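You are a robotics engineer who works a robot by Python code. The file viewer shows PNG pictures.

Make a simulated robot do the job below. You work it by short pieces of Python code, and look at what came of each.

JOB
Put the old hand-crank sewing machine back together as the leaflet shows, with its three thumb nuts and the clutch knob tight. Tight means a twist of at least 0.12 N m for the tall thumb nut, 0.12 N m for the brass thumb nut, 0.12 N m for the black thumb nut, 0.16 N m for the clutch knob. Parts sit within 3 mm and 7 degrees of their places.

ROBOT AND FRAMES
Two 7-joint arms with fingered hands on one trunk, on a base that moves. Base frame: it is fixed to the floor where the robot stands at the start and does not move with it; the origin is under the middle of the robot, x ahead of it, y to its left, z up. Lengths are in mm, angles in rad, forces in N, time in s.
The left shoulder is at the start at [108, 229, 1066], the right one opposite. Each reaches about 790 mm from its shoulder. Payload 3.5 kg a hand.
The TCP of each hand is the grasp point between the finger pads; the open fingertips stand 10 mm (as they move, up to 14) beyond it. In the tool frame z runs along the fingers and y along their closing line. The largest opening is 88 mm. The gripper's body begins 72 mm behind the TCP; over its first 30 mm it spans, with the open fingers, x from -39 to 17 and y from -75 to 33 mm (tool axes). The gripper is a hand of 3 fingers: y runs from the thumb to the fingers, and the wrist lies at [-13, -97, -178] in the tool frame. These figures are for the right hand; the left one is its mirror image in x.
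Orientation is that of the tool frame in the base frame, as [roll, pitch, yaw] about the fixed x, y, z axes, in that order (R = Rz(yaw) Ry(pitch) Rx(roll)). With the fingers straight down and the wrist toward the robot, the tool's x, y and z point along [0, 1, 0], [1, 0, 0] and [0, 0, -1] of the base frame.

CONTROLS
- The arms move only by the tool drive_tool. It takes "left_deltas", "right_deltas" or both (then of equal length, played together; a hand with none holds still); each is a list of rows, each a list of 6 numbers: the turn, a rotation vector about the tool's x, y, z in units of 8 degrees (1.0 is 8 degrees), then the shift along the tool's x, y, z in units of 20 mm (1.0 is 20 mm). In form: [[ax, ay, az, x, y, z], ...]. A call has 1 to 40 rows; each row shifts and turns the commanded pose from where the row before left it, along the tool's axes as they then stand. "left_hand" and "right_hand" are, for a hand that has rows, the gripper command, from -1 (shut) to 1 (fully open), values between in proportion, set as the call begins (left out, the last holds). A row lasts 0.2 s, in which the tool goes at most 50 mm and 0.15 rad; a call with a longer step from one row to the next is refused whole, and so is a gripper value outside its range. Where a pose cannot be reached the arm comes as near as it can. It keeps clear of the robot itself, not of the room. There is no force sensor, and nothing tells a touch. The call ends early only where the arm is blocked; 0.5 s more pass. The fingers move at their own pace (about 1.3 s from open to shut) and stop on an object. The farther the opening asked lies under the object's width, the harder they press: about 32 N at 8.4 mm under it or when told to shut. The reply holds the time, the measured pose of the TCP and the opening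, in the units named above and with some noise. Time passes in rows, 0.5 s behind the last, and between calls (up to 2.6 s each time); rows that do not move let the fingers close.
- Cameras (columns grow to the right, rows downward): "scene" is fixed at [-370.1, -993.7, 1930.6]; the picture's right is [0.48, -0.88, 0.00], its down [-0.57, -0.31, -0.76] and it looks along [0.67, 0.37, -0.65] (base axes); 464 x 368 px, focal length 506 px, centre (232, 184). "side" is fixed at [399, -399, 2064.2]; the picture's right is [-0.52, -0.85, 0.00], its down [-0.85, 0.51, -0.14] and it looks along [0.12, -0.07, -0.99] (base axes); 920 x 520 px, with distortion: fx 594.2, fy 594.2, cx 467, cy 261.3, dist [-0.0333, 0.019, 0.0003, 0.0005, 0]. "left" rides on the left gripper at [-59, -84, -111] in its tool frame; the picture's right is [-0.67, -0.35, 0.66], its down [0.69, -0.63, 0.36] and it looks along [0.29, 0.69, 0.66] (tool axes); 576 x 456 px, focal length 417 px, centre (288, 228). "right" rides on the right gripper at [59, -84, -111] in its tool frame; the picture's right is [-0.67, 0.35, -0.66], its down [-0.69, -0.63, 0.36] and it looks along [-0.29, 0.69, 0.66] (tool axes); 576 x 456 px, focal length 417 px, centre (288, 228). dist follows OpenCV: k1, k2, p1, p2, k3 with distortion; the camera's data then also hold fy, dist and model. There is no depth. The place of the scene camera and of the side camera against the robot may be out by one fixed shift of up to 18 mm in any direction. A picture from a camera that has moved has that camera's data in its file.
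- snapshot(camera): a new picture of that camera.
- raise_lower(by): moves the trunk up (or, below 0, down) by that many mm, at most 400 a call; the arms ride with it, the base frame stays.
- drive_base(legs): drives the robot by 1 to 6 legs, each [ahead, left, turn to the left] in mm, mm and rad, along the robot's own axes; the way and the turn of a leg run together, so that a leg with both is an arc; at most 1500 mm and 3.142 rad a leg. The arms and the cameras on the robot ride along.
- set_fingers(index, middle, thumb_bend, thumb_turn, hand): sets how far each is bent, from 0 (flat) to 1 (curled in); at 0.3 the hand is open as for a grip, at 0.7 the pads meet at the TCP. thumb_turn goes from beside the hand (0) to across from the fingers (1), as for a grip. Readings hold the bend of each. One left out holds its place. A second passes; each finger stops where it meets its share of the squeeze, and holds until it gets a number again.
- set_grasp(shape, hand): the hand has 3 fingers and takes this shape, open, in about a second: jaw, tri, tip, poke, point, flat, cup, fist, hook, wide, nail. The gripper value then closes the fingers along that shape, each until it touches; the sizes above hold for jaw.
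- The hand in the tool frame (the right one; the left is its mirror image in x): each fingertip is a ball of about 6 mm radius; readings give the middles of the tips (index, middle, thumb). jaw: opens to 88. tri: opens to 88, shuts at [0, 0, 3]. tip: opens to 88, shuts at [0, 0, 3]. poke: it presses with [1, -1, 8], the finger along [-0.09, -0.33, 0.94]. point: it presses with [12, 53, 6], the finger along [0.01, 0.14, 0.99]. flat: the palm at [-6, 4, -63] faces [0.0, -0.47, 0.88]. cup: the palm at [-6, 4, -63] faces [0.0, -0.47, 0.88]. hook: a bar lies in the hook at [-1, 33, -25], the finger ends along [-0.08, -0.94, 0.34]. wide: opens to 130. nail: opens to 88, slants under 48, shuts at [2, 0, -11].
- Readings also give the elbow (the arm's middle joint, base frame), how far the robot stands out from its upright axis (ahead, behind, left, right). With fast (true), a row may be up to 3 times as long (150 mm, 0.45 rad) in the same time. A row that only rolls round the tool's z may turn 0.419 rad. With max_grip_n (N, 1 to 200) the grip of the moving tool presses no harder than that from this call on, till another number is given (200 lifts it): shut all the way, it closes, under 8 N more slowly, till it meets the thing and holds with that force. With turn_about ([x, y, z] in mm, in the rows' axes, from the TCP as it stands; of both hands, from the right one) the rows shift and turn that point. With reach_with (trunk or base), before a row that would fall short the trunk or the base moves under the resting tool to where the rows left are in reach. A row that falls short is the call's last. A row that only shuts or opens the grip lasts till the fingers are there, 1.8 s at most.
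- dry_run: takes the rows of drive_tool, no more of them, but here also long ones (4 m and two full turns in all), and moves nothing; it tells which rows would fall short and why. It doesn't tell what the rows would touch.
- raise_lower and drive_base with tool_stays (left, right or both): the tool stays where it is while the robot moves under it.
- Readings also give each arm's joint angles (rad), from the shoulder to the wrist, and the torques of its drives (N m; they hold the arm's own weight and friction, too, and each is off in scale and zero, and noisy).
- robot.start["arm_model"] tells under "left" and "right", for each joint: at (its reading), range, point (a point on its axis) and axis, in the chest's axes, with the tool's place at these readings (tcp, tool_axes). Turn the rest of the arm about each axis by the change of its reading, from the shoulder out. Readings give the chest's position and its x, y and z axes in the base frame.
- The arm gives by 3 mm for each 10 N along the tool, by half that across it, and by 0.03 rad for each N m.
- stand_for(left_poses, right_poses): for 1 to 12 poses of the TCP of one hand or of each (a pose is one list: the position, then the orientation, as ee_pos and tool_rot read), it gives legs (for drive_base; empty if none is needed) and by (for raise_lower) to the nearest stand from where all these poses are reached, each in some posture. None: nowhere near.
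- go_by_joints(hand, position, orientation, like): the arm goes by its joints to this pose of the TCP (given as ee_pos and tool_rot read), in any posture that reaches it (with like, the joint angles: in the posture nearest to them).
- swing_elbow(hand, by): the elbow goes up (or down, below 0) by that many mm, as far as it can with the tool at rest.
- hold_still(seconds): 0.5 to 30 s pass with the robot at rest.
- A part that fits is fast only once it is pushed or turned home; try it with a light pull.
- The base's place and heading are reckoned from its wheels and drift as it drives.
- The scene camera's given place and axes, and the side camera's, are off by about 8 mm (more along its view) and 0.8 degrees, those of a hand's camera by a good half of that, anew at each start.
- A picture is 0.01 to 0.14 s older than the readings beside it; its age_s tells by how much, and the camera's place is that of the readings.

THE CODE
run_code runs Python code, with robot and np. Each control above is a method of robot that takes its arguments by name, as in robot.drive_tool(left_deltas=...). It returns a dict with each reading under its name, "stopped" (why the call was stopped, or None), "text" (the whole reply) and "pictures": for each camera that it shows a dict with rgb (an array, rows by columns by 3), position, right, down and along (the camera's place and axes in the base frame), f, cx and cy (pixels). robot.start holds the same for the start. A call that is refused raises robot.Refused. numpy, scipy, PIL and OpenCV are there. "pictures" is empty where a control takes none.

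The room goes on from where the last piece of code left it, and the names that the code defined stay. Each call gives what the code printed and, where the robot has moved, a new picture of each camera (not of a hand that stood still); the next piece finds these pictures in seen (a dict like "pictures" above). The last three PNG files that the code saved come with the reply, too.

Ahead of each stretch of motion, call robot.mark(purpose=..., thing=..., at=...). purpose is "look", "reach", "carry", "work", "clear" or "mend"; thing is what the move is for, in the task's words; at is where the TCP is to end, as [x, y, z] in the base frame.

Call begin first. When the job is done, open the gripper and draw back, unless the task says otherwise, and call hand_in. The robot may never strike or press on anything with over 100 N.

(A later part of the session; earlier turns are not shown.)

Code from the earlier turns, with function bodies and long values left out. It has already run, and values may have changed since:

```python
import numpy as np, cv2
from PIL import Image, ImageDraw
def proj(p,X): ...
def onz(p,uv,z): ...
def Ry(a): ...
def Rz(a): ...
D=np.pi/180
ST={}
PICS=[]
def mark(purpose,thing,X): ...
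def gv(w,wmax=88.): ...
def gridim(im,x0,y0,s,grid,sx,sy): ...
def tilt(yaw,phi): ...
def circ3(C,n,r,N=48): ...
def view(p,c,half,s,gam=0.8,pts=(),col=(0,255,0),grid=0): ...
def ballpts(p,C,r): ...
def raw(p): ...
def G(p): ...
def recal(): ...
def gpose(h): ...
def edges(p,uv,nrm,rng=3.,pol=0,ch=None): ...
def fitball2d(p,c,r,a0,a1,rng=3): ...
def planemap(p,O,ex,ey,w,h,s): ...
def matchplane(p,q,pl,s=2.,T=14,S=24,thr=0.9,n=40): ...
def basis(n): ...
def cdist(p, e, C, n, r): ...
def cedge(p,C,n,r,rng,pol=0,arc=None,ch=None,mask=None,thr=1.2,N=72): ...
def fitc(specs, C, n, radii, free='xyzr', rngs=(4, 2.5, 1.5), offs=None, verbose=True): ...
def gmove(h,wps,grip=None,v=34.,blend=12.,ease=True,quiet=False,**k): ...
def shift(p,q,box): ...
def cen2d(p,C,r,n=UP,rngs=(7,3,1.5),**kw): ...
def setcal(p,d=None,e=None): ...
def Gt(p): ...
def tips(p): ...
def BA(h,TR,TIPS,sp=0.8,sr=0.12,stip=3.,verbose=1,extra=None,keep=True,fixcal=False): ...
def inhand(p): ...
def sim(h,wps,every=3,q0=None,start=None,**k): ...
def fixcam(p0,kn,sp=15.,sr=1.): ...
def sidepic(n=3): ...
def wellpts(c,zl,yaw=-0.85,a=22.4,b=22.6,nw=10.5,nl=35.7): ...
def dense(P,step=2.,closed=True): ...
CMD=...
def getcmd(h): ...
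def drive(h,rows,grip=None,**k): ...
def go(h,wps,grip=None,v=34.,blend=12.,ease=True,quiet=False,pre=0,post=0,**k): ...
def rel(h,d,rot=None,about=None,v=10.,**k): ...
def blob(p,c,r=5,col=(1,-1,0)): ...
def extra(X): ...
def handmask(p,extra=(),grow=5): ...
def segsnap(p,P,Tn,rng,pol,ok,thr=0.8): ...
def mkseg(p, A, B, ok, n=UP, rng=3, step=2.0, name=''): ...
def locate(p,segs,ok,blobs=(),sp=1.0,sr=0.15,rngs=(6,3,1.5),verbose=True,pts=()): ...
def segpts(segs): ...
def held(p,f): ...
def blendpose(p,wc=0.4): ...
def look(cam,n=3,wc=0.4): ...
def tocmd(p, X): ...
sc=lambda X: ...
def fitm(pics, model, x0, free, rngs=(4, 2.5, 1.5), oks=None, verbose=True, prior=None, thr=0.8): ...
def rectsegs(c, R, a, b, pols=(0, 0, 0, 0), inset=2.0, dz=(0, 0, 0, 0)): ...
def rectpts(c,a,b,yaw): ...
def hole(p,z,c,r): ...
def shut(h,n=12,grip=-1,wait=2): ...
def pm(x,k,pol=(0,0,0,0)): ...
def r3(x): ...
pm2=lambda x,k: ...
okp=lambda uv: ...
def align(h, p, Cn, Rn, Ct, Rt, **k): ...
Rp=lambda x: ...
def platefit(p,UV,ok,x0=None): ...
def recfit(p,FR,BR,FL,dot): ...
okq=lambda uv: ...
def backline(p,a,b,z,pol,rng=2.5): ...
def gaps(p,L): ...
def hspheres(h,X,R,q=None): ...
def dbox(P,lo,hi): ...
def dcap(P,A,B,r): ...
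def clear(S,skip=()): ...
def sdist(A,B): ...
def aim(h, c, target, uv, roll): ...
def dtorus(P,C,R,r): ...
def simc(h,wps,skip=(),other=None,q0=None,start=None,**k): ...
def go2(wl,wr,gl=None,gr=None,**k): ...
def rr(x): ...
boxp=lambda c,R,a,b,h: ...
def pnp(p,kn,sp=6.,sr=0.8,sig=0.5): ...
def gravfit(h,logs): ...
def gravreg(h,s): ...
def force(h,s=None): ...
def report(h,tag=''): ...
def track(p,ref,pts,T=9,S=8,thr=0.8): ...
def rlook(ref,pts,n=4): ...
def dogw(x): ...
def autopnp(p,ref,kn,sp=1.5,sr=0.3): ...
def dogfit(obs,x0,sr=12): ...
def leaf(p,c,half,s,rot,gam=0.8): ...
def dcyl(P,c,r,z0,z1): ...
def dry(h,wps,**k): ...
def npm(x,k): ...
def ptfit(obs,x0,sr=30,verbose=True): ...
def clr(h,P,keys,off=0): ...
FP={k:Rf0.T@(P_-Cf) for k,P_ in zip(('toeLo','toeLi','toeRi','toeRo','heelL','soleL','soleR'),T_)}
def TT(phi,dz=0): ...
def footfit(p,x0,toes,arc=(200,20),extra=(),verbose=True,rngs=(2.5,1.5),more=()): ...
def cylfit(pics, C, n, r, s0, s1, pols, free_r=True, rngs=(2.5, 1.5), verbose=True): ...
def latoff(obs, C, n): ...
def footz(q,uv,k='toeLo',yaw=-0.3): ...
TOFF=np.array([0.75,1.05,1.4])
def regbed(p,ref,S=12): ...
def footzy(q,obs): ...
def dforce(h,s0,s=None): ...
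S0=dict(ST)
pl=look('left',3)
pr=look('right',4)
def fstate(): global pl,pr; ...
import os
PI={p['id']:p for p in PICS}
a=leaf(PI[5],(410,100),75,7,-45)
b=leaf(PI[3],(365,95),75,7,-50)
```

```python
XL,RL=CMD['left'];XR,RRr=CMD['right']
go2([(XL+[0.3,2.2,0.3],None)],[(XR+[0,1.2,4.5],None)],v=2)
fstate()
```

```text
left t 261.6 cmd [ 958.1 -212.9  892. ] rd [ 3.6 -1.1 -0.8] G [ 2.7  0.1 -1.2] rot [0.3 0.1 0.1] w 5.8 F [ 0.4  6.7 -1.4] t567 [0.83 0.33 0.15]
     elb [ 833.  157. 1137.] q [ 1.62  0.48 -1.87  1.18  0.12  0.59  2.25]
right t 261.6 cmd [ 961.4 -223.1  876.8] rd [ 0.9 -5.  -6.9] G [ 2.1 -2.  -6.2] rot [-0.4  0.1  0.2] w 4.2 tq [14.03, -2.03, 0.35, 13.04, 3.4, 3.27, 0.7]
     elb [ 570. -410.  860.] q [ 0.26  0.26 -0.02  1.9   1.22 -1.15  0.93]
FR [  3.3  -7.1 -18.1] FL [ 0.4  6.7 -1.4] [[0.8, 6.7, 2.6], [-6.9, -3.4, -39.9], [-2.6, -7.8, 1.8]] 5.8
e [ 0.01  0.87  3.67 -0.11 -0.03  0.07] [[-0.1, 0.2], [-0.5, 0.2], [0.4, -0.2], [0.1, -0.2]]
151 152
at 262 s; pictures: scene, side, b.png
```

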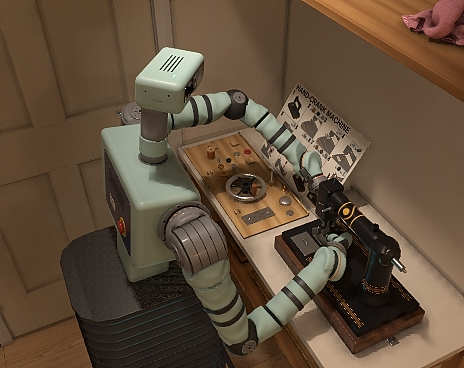

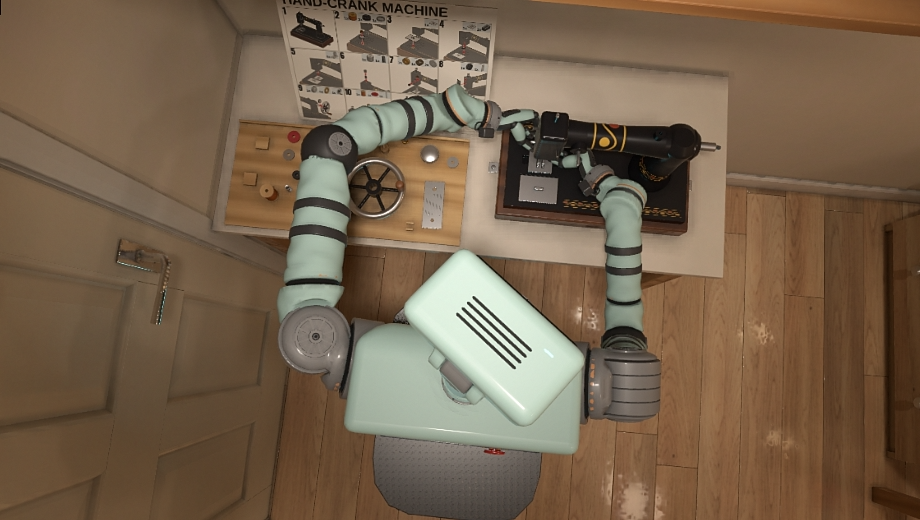

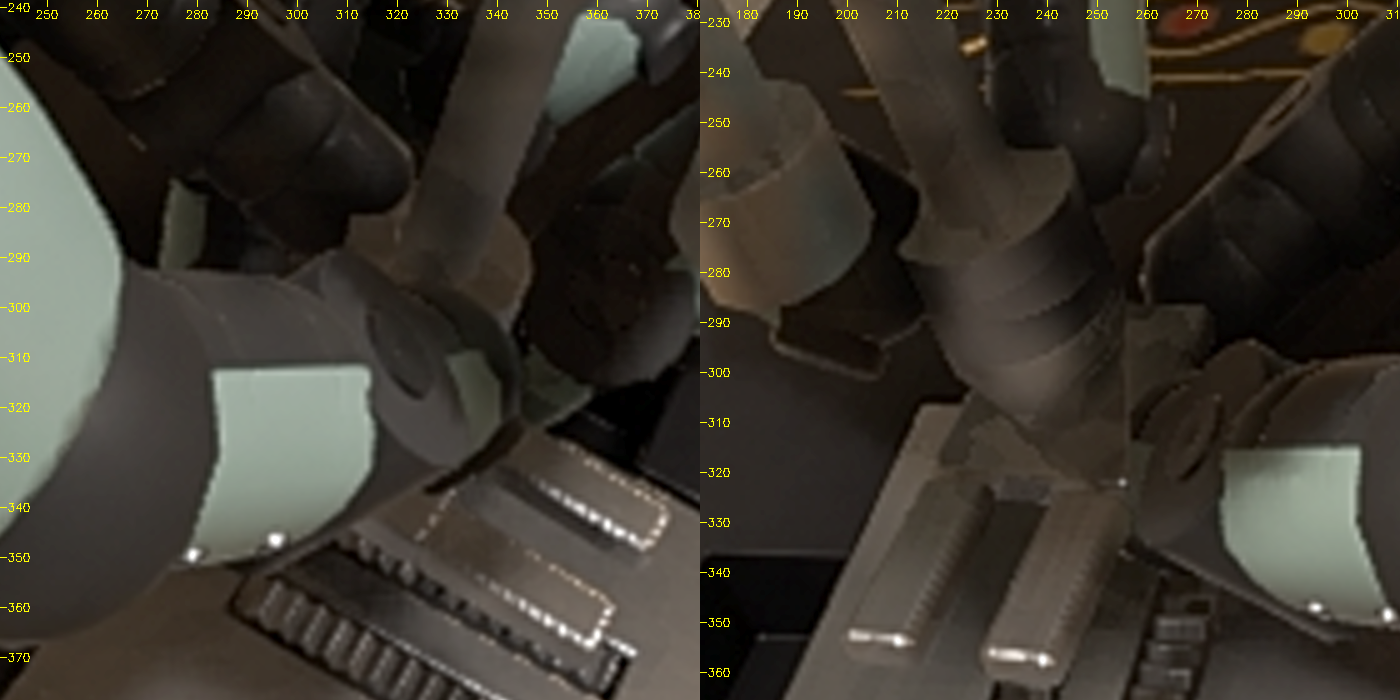

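```python
PI={p['id']:p for p in PICS}
ims=[]
for i in [146,148,150,152]:
    p=PI[i];print(i,p['cam'],p.get('e'))
    ims.append(view(p,proj(p,np.array([945,-219.3,878])).ravel(),(45,55),5,pts=[[np.r_[958.2,-219.3,893]+Rz(-5.5*D)@FP[k] for k in FP],circ3([958.2,-219.3,893],[0,0,1],7,16)]))
Image.fromarray(np.hstack(ims)).save('a.png')
```

```text
146 right [-2.11  0.13  0.92 -0.33 -0.55  0.17]
148 right [-1.43  0.12  3.14 -0.08 -0.09 -0.39]
150 right [-0.83 -0.01  2.83 -0.13 -0.1   0.06]
152 right [ 0.01  0.87  3.67 -0.11 -0.03  0.07]
at 262 s; pictures: a.png
```

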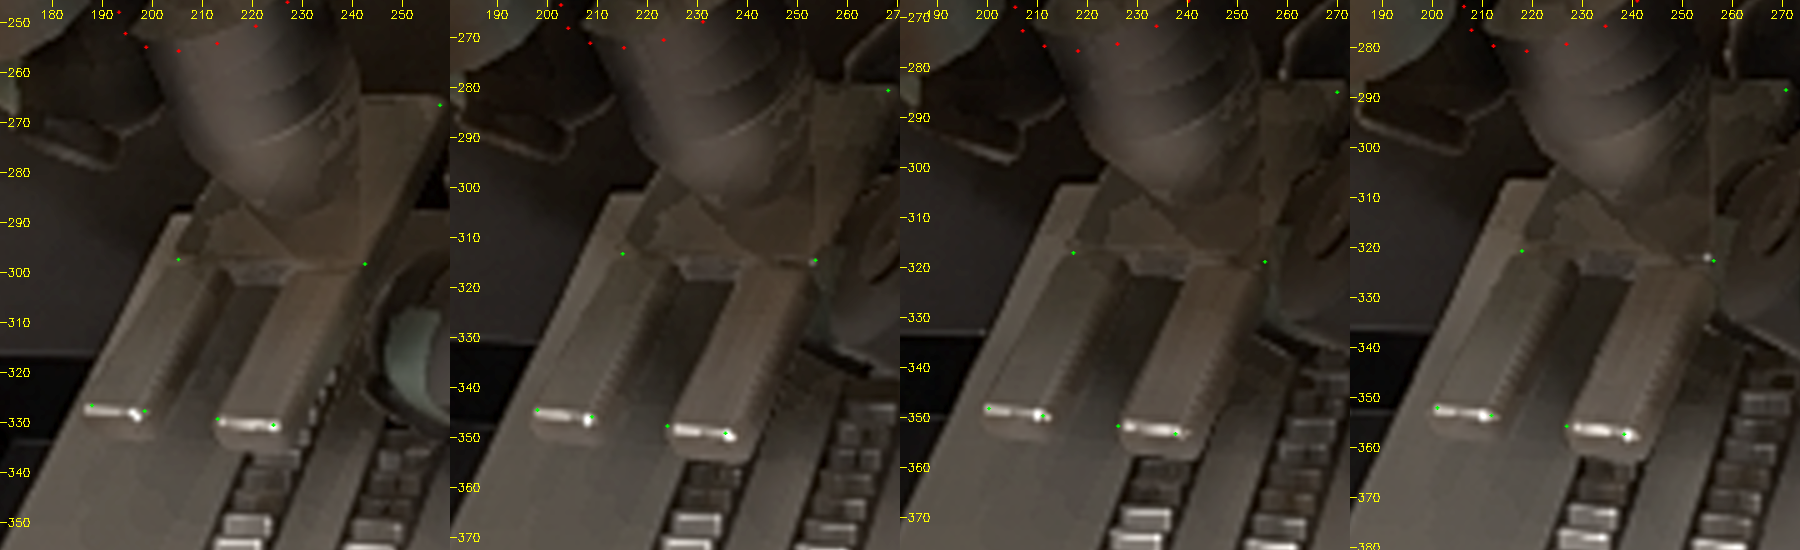

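```python
p=PI[146]
im=view(p,(222,285),(48,58),10,gam=0.6,pts=[circ3([958.2,-219.3,893],[0,0,1],7,16)]);Image.fromarray(im).save('a.png')
zt=893-19.4
for nm,a,b in [('toe tips',(186.7,327.3),(226,330.3)),('right edge',(226,330.3),(259,264.7)),('sole front',(205.3,297.3),(242.3,298.5)),('left edge',(186.7,327.3),(205.5,297.5))]:
    A=onz(p,a,zt);B=onz(p,b,zt);d=B-A;print(nm,A.round(1),B.round(1),np.degrees(np.arctan2(d[1],d[0])).round(1))
```

```text
toe tips [ 937.1 -209.7  873.6] [ 936.1 -225.   873.6] -93.7
right edge [ 936.1 -225.   873.6] [ 966.6 -227.8  873.6] -5.2
sole front [ 950.5 -211.3  873.6] [ 949.7 -226.4  873.6] -93.0
left edge [ 937.1 -209.7  873.6] [ 950.4 -211.5  873.6] -7.4
at 262 s; pictures: a.png
```

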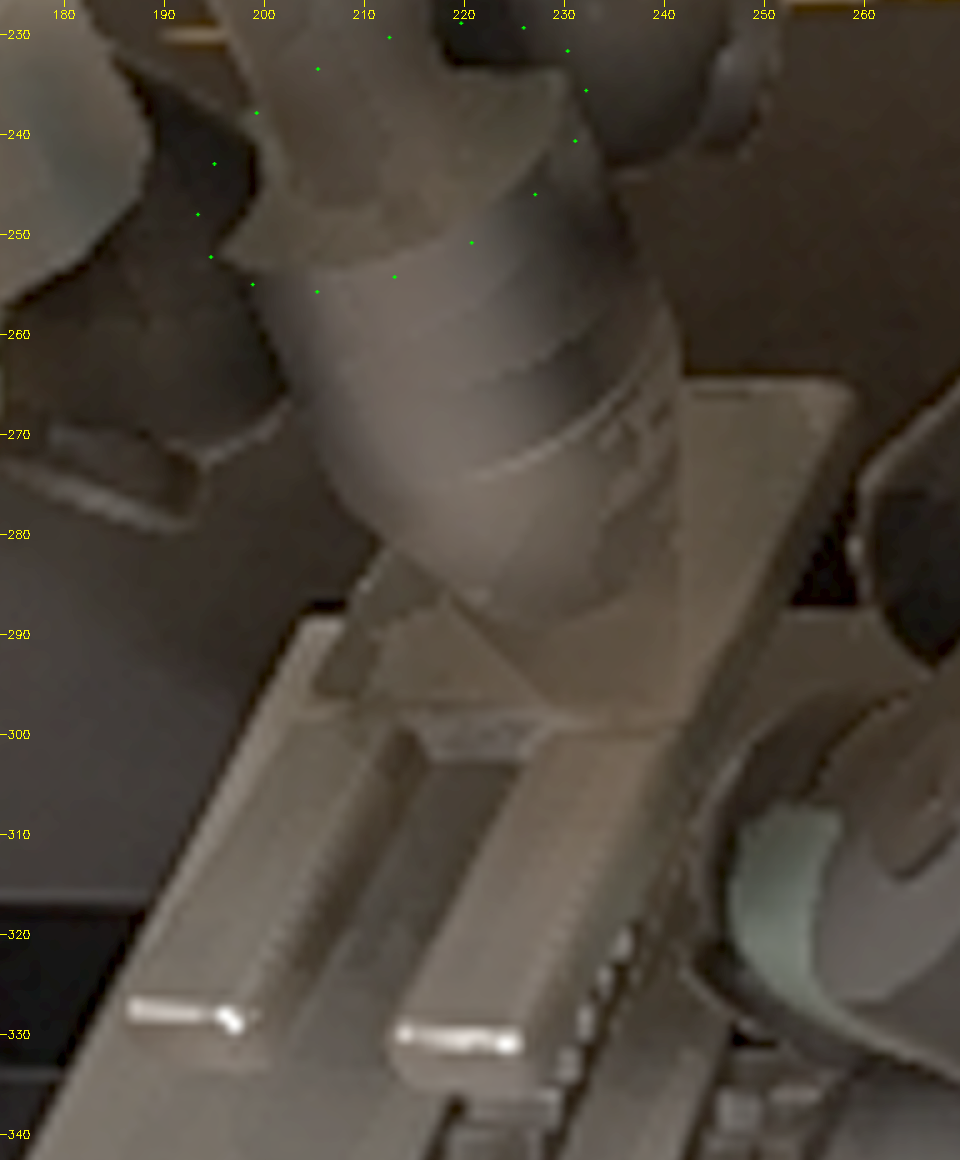

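```python
XR,RRr=CMD['right']
go('right',[(np.array([961.4,-226.1,865.8]),None)],v=4)
print(dforce('right',S0),ST['right_fingertips'])
a_=np.array([958.2,-219.3,890])-np.array([3,0,-1])
rel('left',[0,0,0],rot=[0,0,4],about=a_,v=8)
fstate()
def footv(p,z=893,y=-5): return view(p,proj(p,np.array([950,-219.3,882])).ravel(),(50,65),6,gam=0.65,pts=[[np.r_[958.2,-219.3,z]+Rz(y*D)@FP[k] for k in FP],circ3([958.2,-219.3,z],[0,0,1],6.5,16)])
Image.fromarray(np.hstack([footv(PI[152]),footv(pr)])).save('a.png')
```

```text
right t 263.1 cmd [ 961.4 -226.1  865.8] rd [ 1.6 -2.7 -3.9] G [ 0.7 -3.3 -1.2] rot [-0.2  0.   0.3] w 5.2 tq [11.9, -0.7, -0.95, 10.03, 2.55, 1.77, 0.37]
[  3.4  -7.5 -10. ] [[0.8, 6.7, 2.6], [-6.9, -3.4, -39.9], [5.8, -6.9, 1.3]]
left t 264.6 cmd [ 957.6 -212.7  892. ] rd [3.4 1.1 0.2] G [ 2.7  0.  -1.1] rot [ 0.1 -0.3 -0. ] w 6.3 F [ 2.1  4.4 -2. ] t567 [0.62 0.66 0.14]
FR [ 3.3 -3.8 -2.1] FL [ 2.1  4.4 -2. ] [[0.8, 6.7, 2.6], [-6.9, -3.4, -39.9], [1.2, -7.8, 3.4]] 6.3
e [-1.51  0.45  1.87 -0.38 -0.22 -0.07] [[-0.0, 0.0], [-0.2, -0.2], [-0.1, 0.1], [0.3, 0.1], [0.1, -0.0]]
153 154
at 265 s; pictures: scene, right, left, side, b.png, a.png
```

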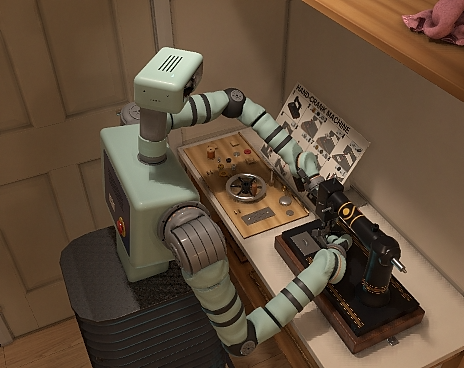

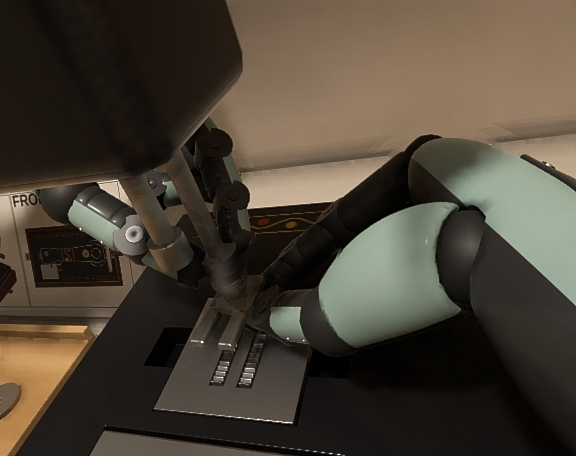

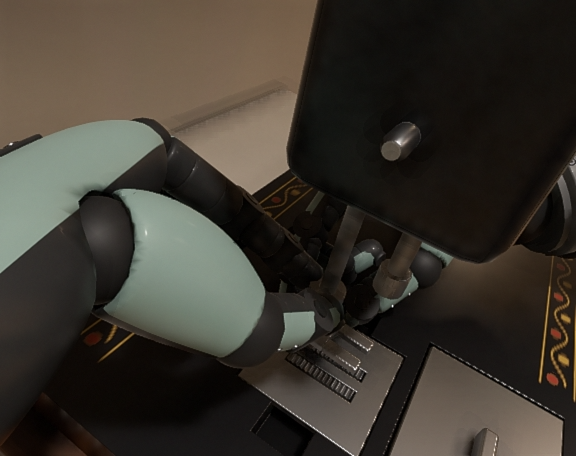

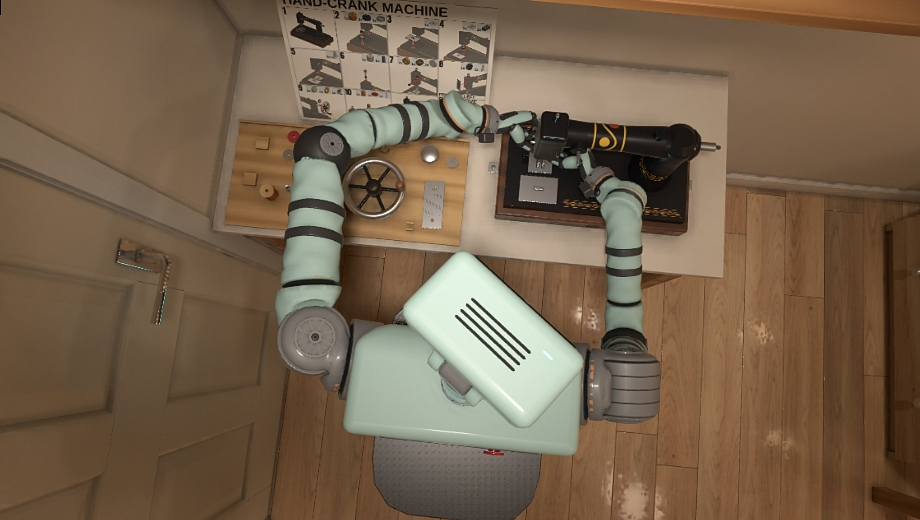

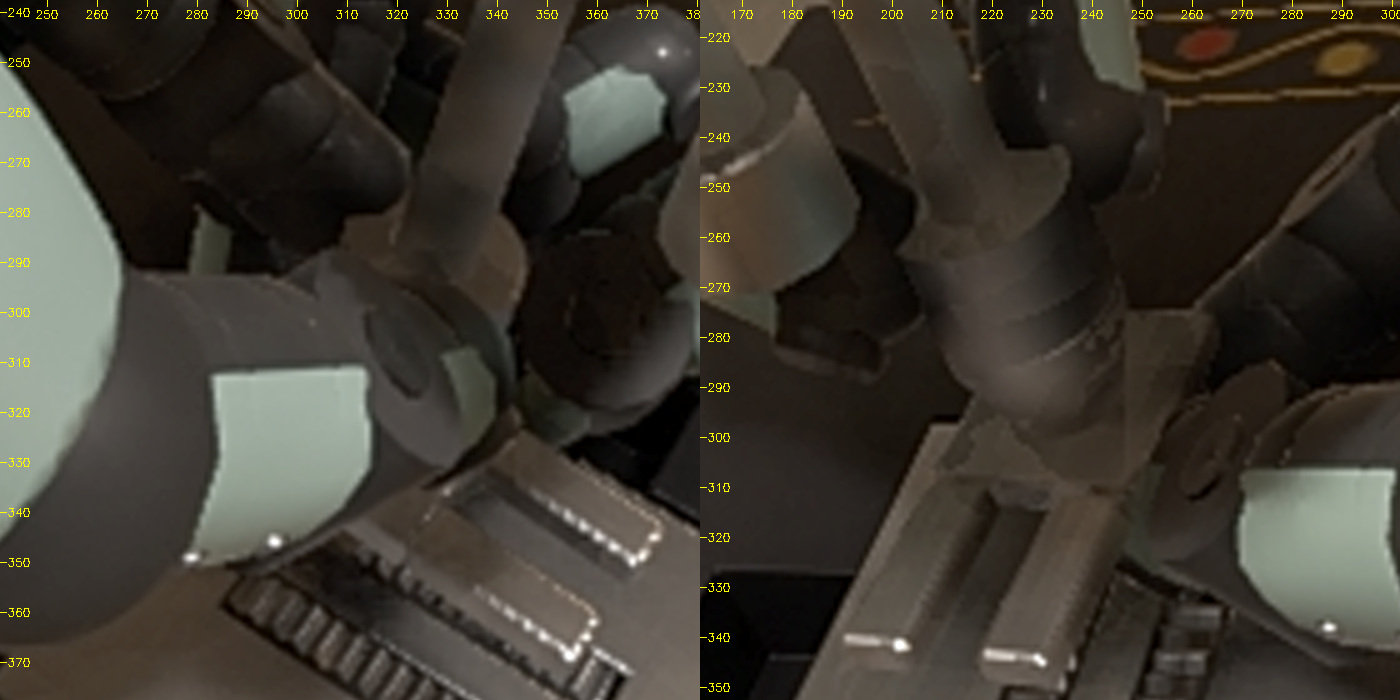

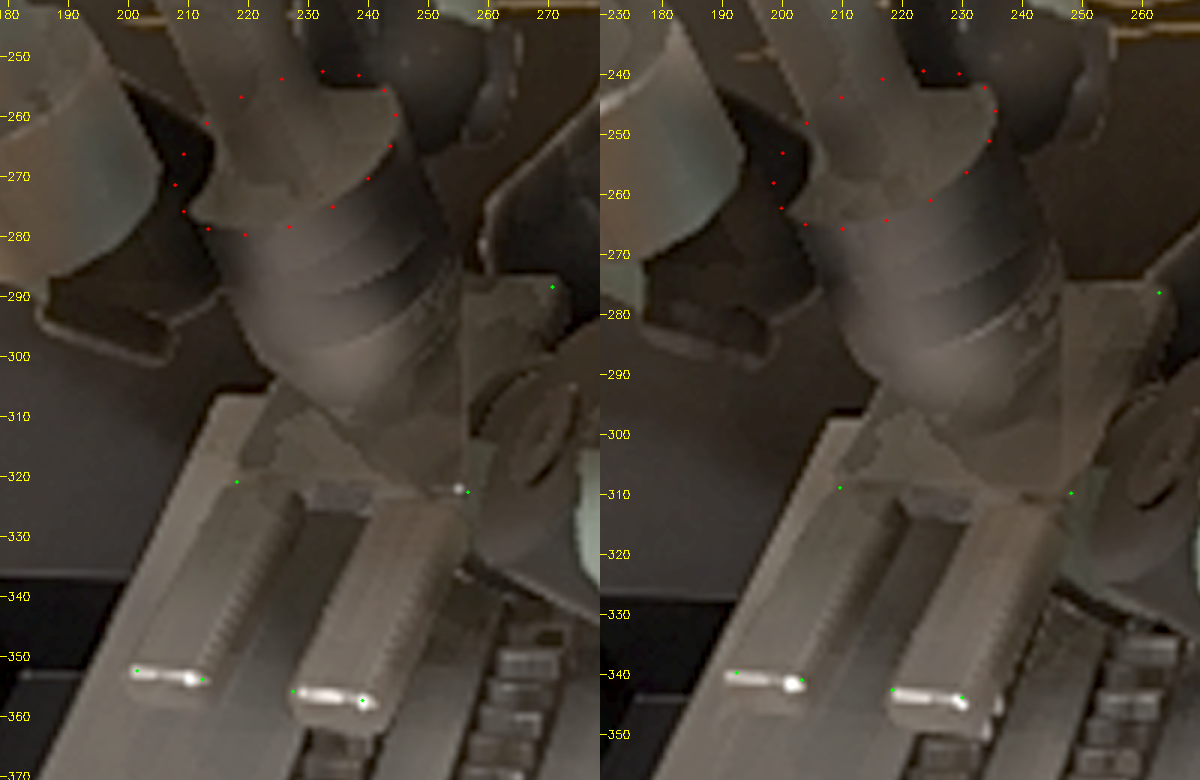

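```python
XL,RL=CMD['left'];XR,RRr=CMD['right']
go2([(XL+[0,0.01,0],None)],[(XR+[-1,-1.5,-0.8],None)],gl=gv(22),v=2)
drive('left',[[0]*6]*3)
fstate()
Image.fromarray(np.hstack([footv(PI[152]),footv(pr)])).save('a.png')
```

```text
left t 265.3 cmd [ 957.6 -212.7  892. ] rd [ 1.3 -0.4  1.5] G [ 1.6  0.8 -0.3] rot [ 0.  -0.2  0. ] w 9.7 F [0.7 2.6 0.6] t567 [0.23 0.19 0.03]
     elb [ 829.  166. 1131.] q [ 1.6   0.51 -1.84  1.26  0.17  0.47  2.27]
right t 265.3 cmd [ 960.4 -227.6  865. ] rd [ 0.2 -1.4 -0.3] G [-0.4  0.5  0.1] rot [-0.1 -0.   0.1] w 4.9 tq [8.17, 1.8, 1.26, 5.54, 0.55, 0.69, 0.03]
     elb [ 566. -411.  861.] q [ 0.25  0.26 -0.02  1.88  1.23 -1.12  0.9 ]
FR [-0.7 -0.3 -1.1] FL [0.1 1.3 0.5] [[0.8, 6.7, 2.6], [-6.9, -3.4, -39.9], [0.5, -7.4, 1.9]] 22.6
e [-2.24  0.85  1.4  -0.3  -0.19 -0.01] [[0.0, 0.1], [-0.3, -0.2], [-0.2, 0.0], [-0.0, 0.3], [0.8, -0.3]]
155 156
at 266 s; pictures: scene, left, side, b.png, a.png
```

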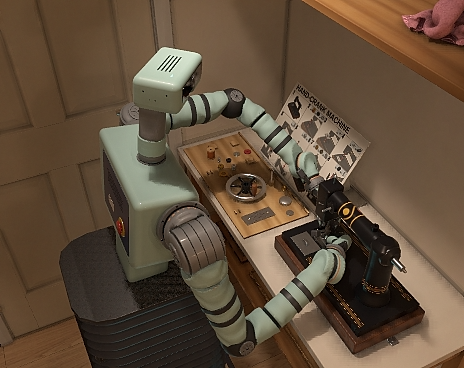

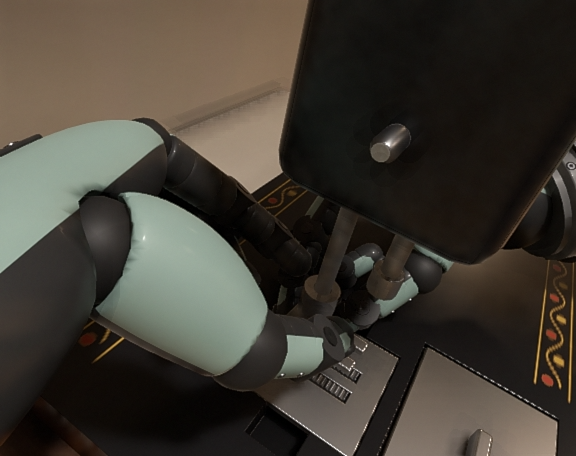

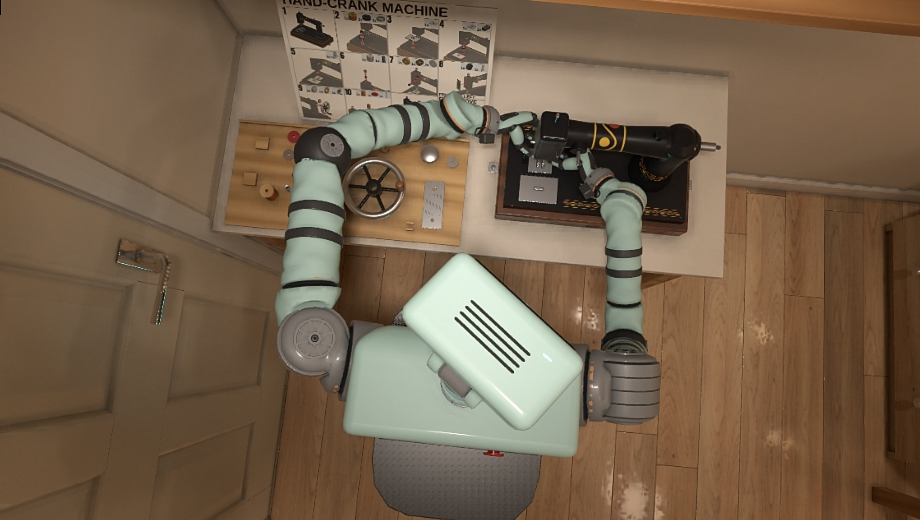

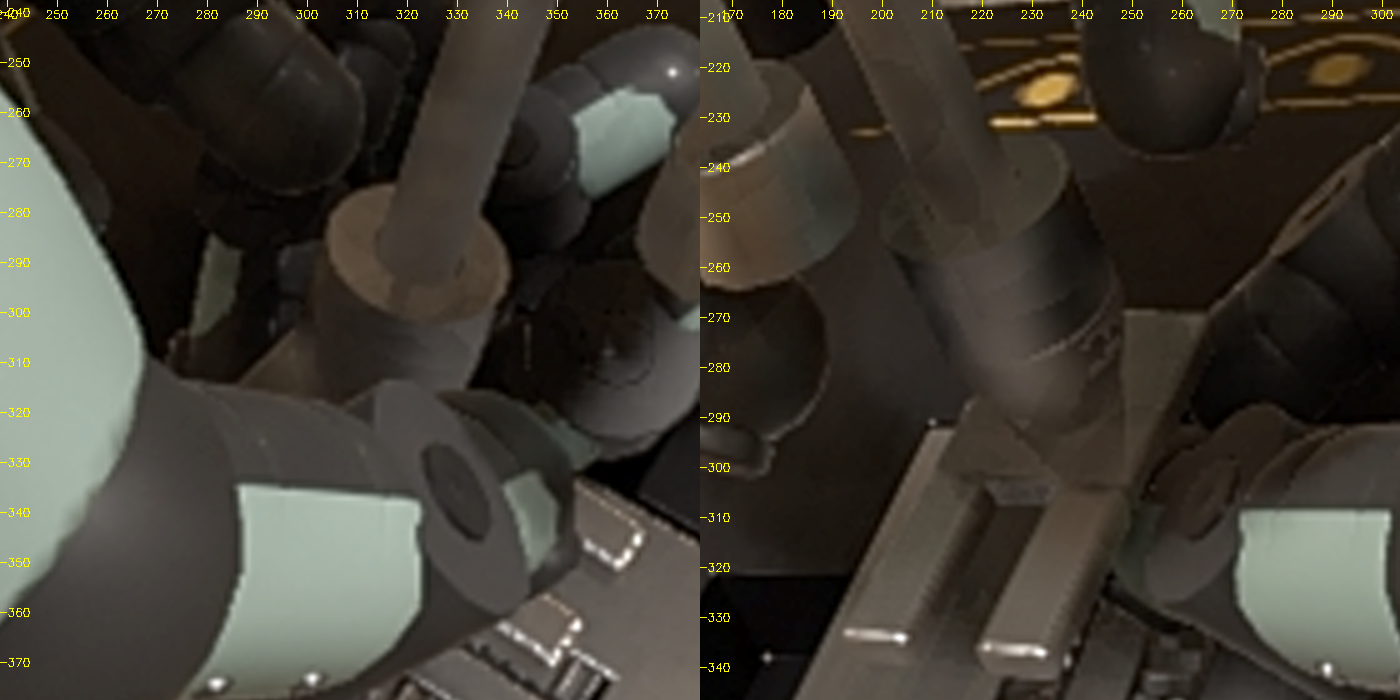

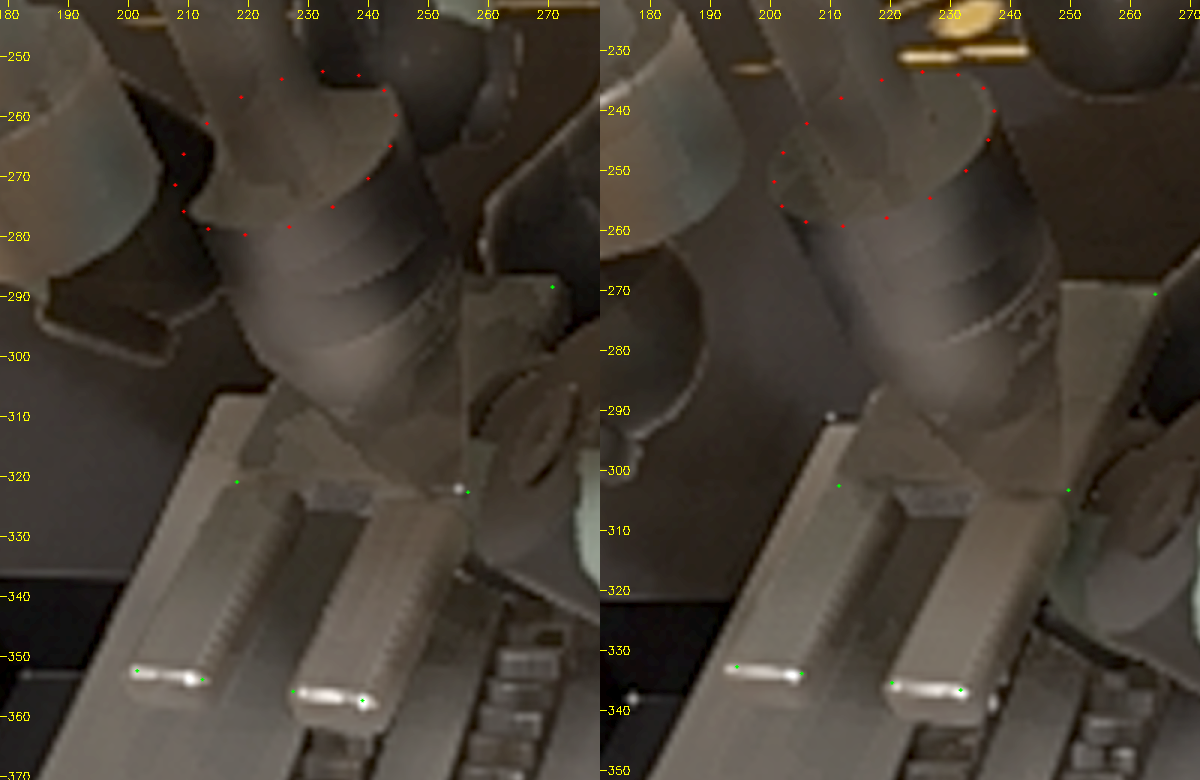

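```python
regbed(pl,PI[143]) if 'e' in PI[143] and False else None
print([i for i in PI if PI[i]['cam']=='left' and PI[i].get('e') is not None and np.any(PI[i]['e'])][-6:])
ref=[PI[i] for i in PI if PI[i]['cam']=='left' and PI[i].get('e') is not None and np.any(PI[i]['e'])][-1]
regbed(pl,ref)
X,R=Gt(pl);T_=[t+R@TOFF for t in tips(pl)];print(np.round(T_,1),X, (T_[0]+T_[2])/2)
print(R.round(2))
Image.fromarray(view(pl,proj(pl,np.array([955,-219.3,882])).ravel(),(70,65),7,gam=0.65,pts=[[np.r_[958.2,-219.3,893]+Rz(-5*D)@FP[k] for k in FP],circ3([958.2,-219.3,893],[0,0,1],6.5,16),T_])).save('a.png')
```

```text
[117, 119, 127, 131, 133, 141]
e [-0.01  0.48  7.06 -0.02  0.02  0.06] [[-0.5, 0.0], [4.0, 1.6], [-0.1, -1.0]]
e [-1.56 -1.29  1.18 -0.07  0.1   0.04] [[0.2, 0.3], [-0.3, -0.3]]
[[ 972.8 -227.4  889.1]
 [ 982.1 -183.8  907. ]
 [ 946.2 -204.8  890.1]] [ 961.12 -213.34  892.21] [ 959.46 -216.09  889.59]
[[ 0.34  0.79 -0.51]
 [ 0.44 -0.62 -0.65]
 [-0.83 -0.   -0.56]]
at 266 s; pictures: a.png
```

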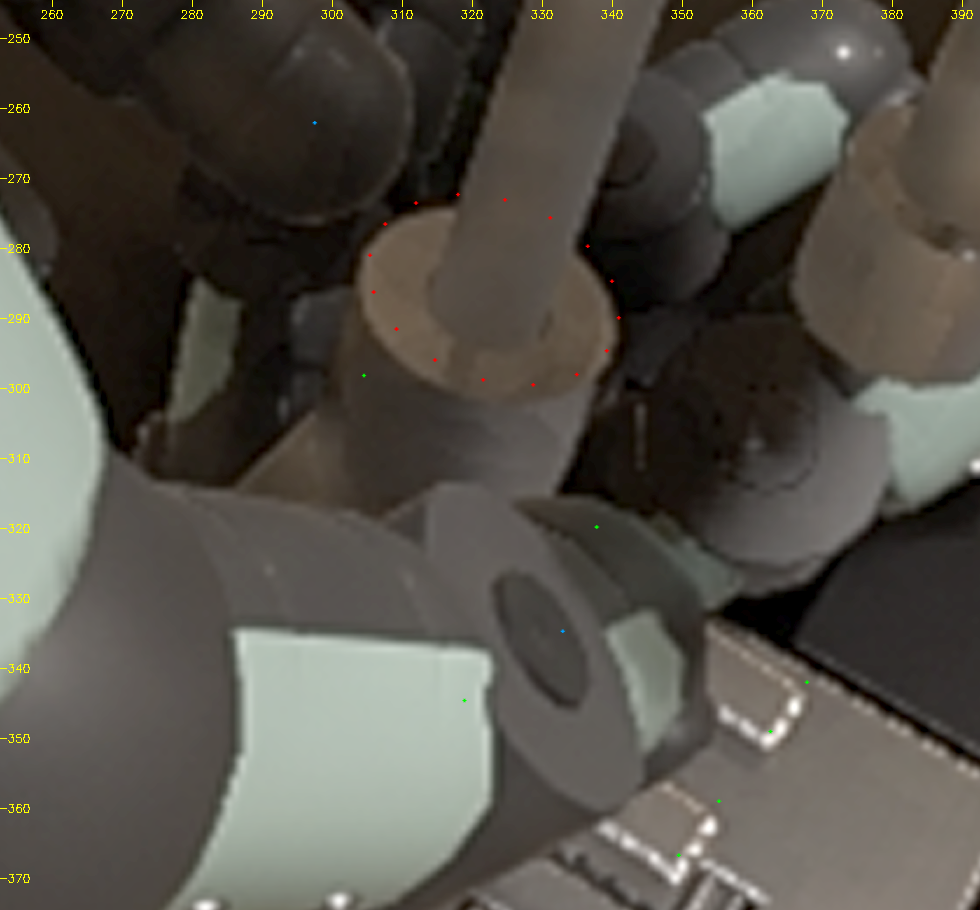

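```python
XL,RL=CMD['left']
mark('work','presser foot',XL+[-1.7,-2.9,-2.8])
go('left',[(XL+[-1.7,-2.9,-2.8],None)],v=3)
shut('left',7);drive('left',[[0]*6]*2);report('left')
fstate()
Image.fromarray(np.hstack([footv(PI[152]),footv(pr)])).save('a.png')
```

```text
left t 267.5 cmd [ 955.9 -215.6  889.2] rd [ 1.  -1.   0.7] G [ 0.9  0.2 -0.7] rot [ 0.1 -0.1 -0. ] w 22.5 F [-0.2  2.2  1.1] t567 [ 0.19 -0.01  0.01]
width 4.3 [[-1.7, 7.9, 3.8], [6.6, -3.2, -43.8], [0.2, -10.5, 1.9]] t 269.0
left t 269.7 cmd [ 955.9 -215.6  889.2] rd [ 2.5 -2.8 -0. ] G [ 1.5 -1.8 -0. ] rot [ 0.1 -0.2 -0. ] w 4.9 F [ 0.8 -1.   0.6] t567 [ 0.05  0.07 -0.03]
FR [ 0.2  0.3 -0.6] FL [ 0.8 -1.   0.6] [[0.8, 6.7, 2.6], [-6.9, -3.4, -39.9], [0.7, -8.0, 2.2]] 4.9
e [-0.75  0.54  0.96 -0.15 -0.06 -0.38] [[0.0, 0.0], [-0.7, -0.1], [-0.9, -0.8], [0.5, 0.0], [-0.1, -0.0], [7.1, 2.2]]
157 158
at 270 s; pictures: scene, left, side, b.png, a.png
```

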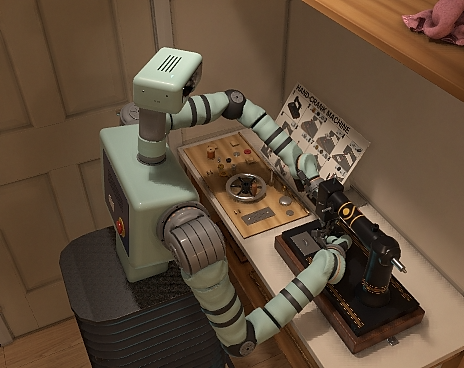

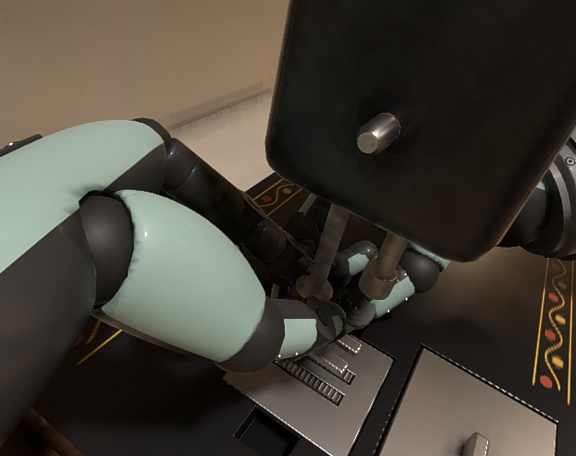

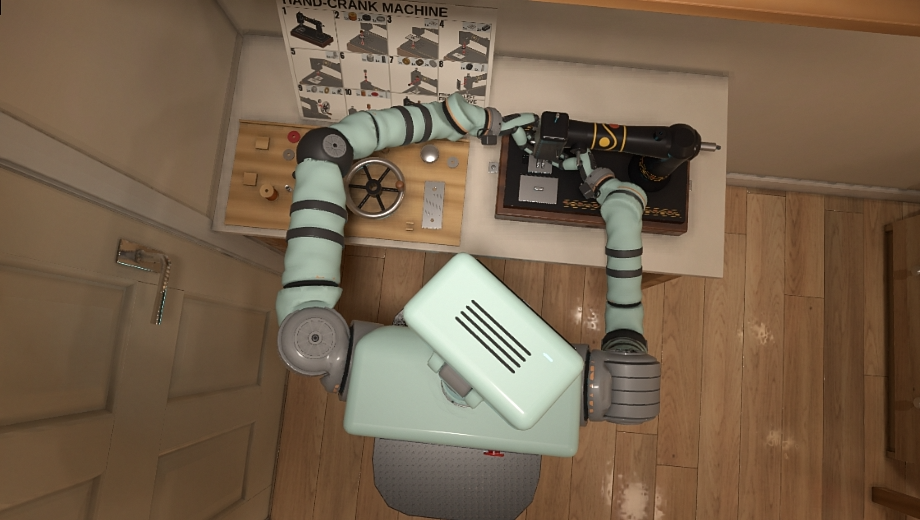

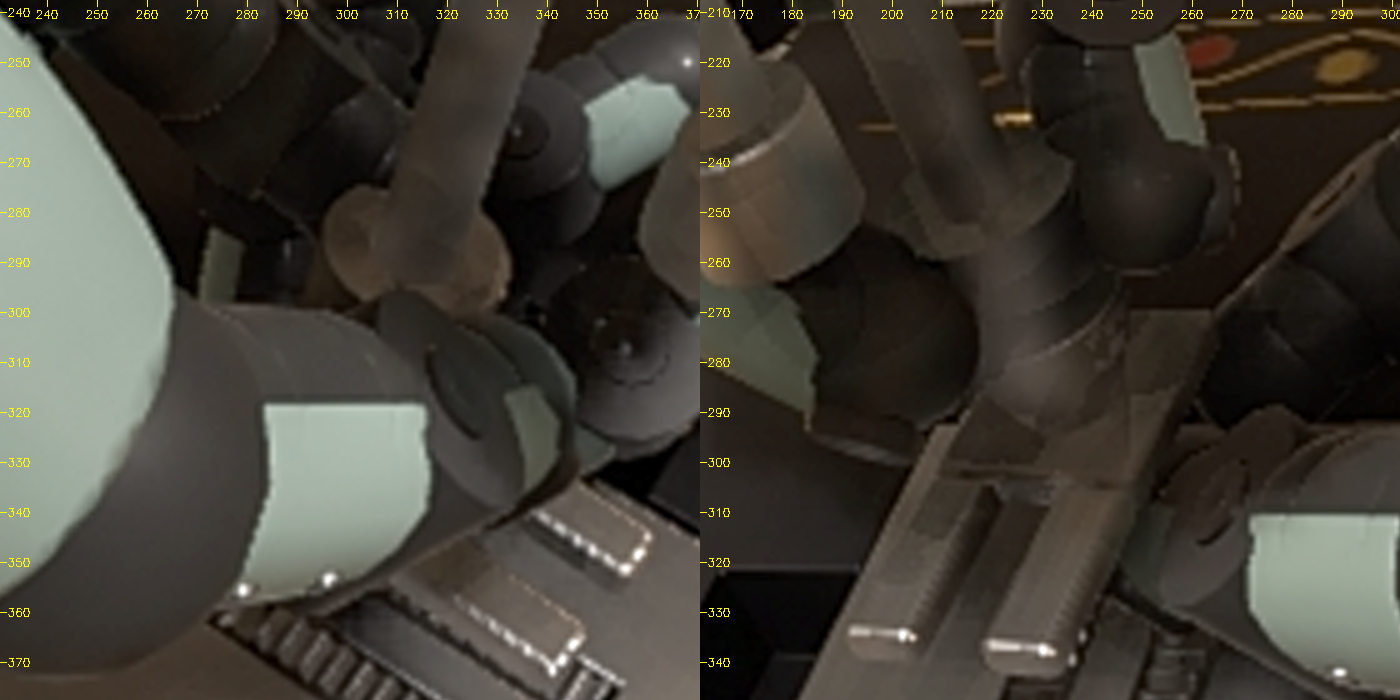

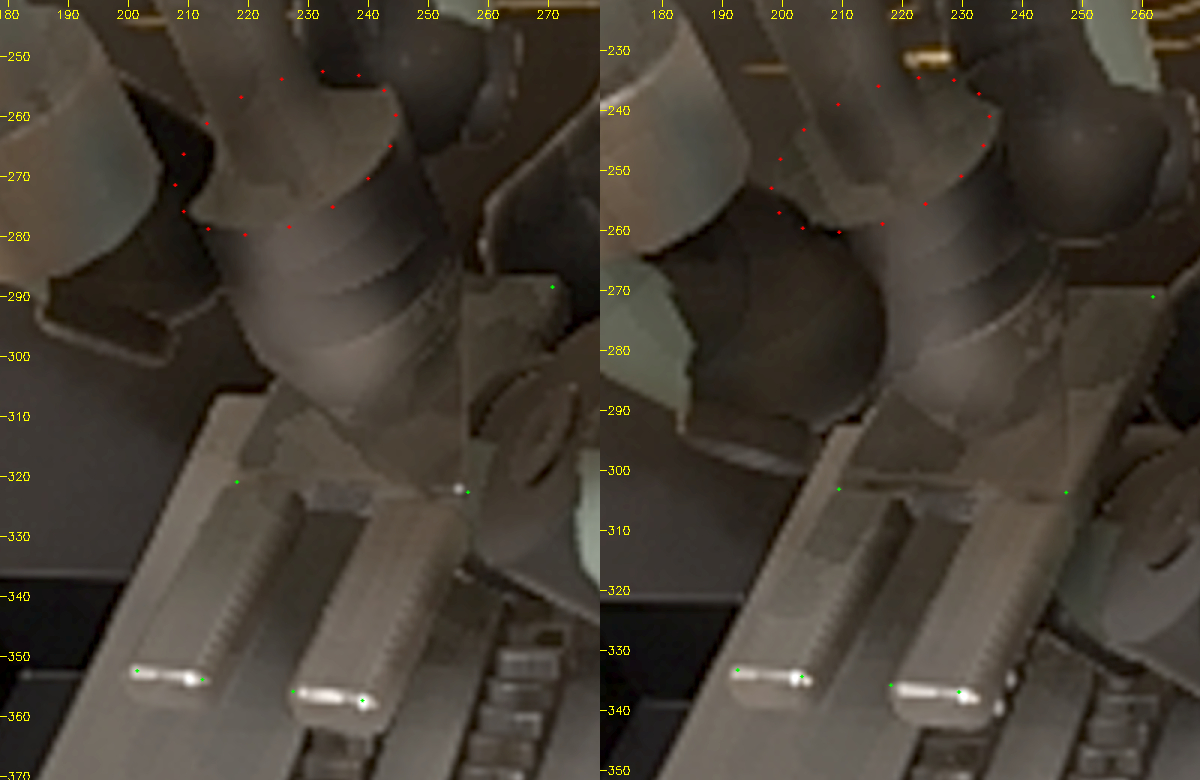

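```python
P158=pr
rel('left',[0,0,0],rot=[0,0,5],about=np.array([958.2,-219.3,890])-[2,-1,0],v=8)
fstate()
def same(p,c=(222,295),h=(50,65)): return view(p,c,h,6,gam=0.65)
Image.fromarray(np.hstack([same(P158),same(pr)])).save('a.png')
```

```text
left t 271.2 cmd [ 955.7 -215.6  889.2] rd [ 2.1 -1.4  0.9] G [ 2.1 -0.2 -0.3] rot [-0.  -0.  -0.2] w 5.0 F [ 1.5 -1.7 -0.3] t567 [0.15 0.15 0.  ]
     elb [ 830.  179. 1129.] q [ 1.57  0.54 -1.79  1.34  0.23  0.31  2.3 ]
FR [-0.1  0.1 -0.2] FL [ 1.5 -1.7 -0.3] [[0.8, 6.7, 2.6], [-6.9, -3.4, -39.9], [0.7, -8.0, 2.2]] 5.0
e [-0.86  0.58  1.04 -0.14 -0.09 -0.42] [[0.0, -0.0], [-0.7, -0.1], [-1.0, -0.8], [0.4, 0.0], [-0.0, 0.0], [8.1, 3.0]]
159 160
at 271 s; pictures: scene, left, side, b.png, a.png
```

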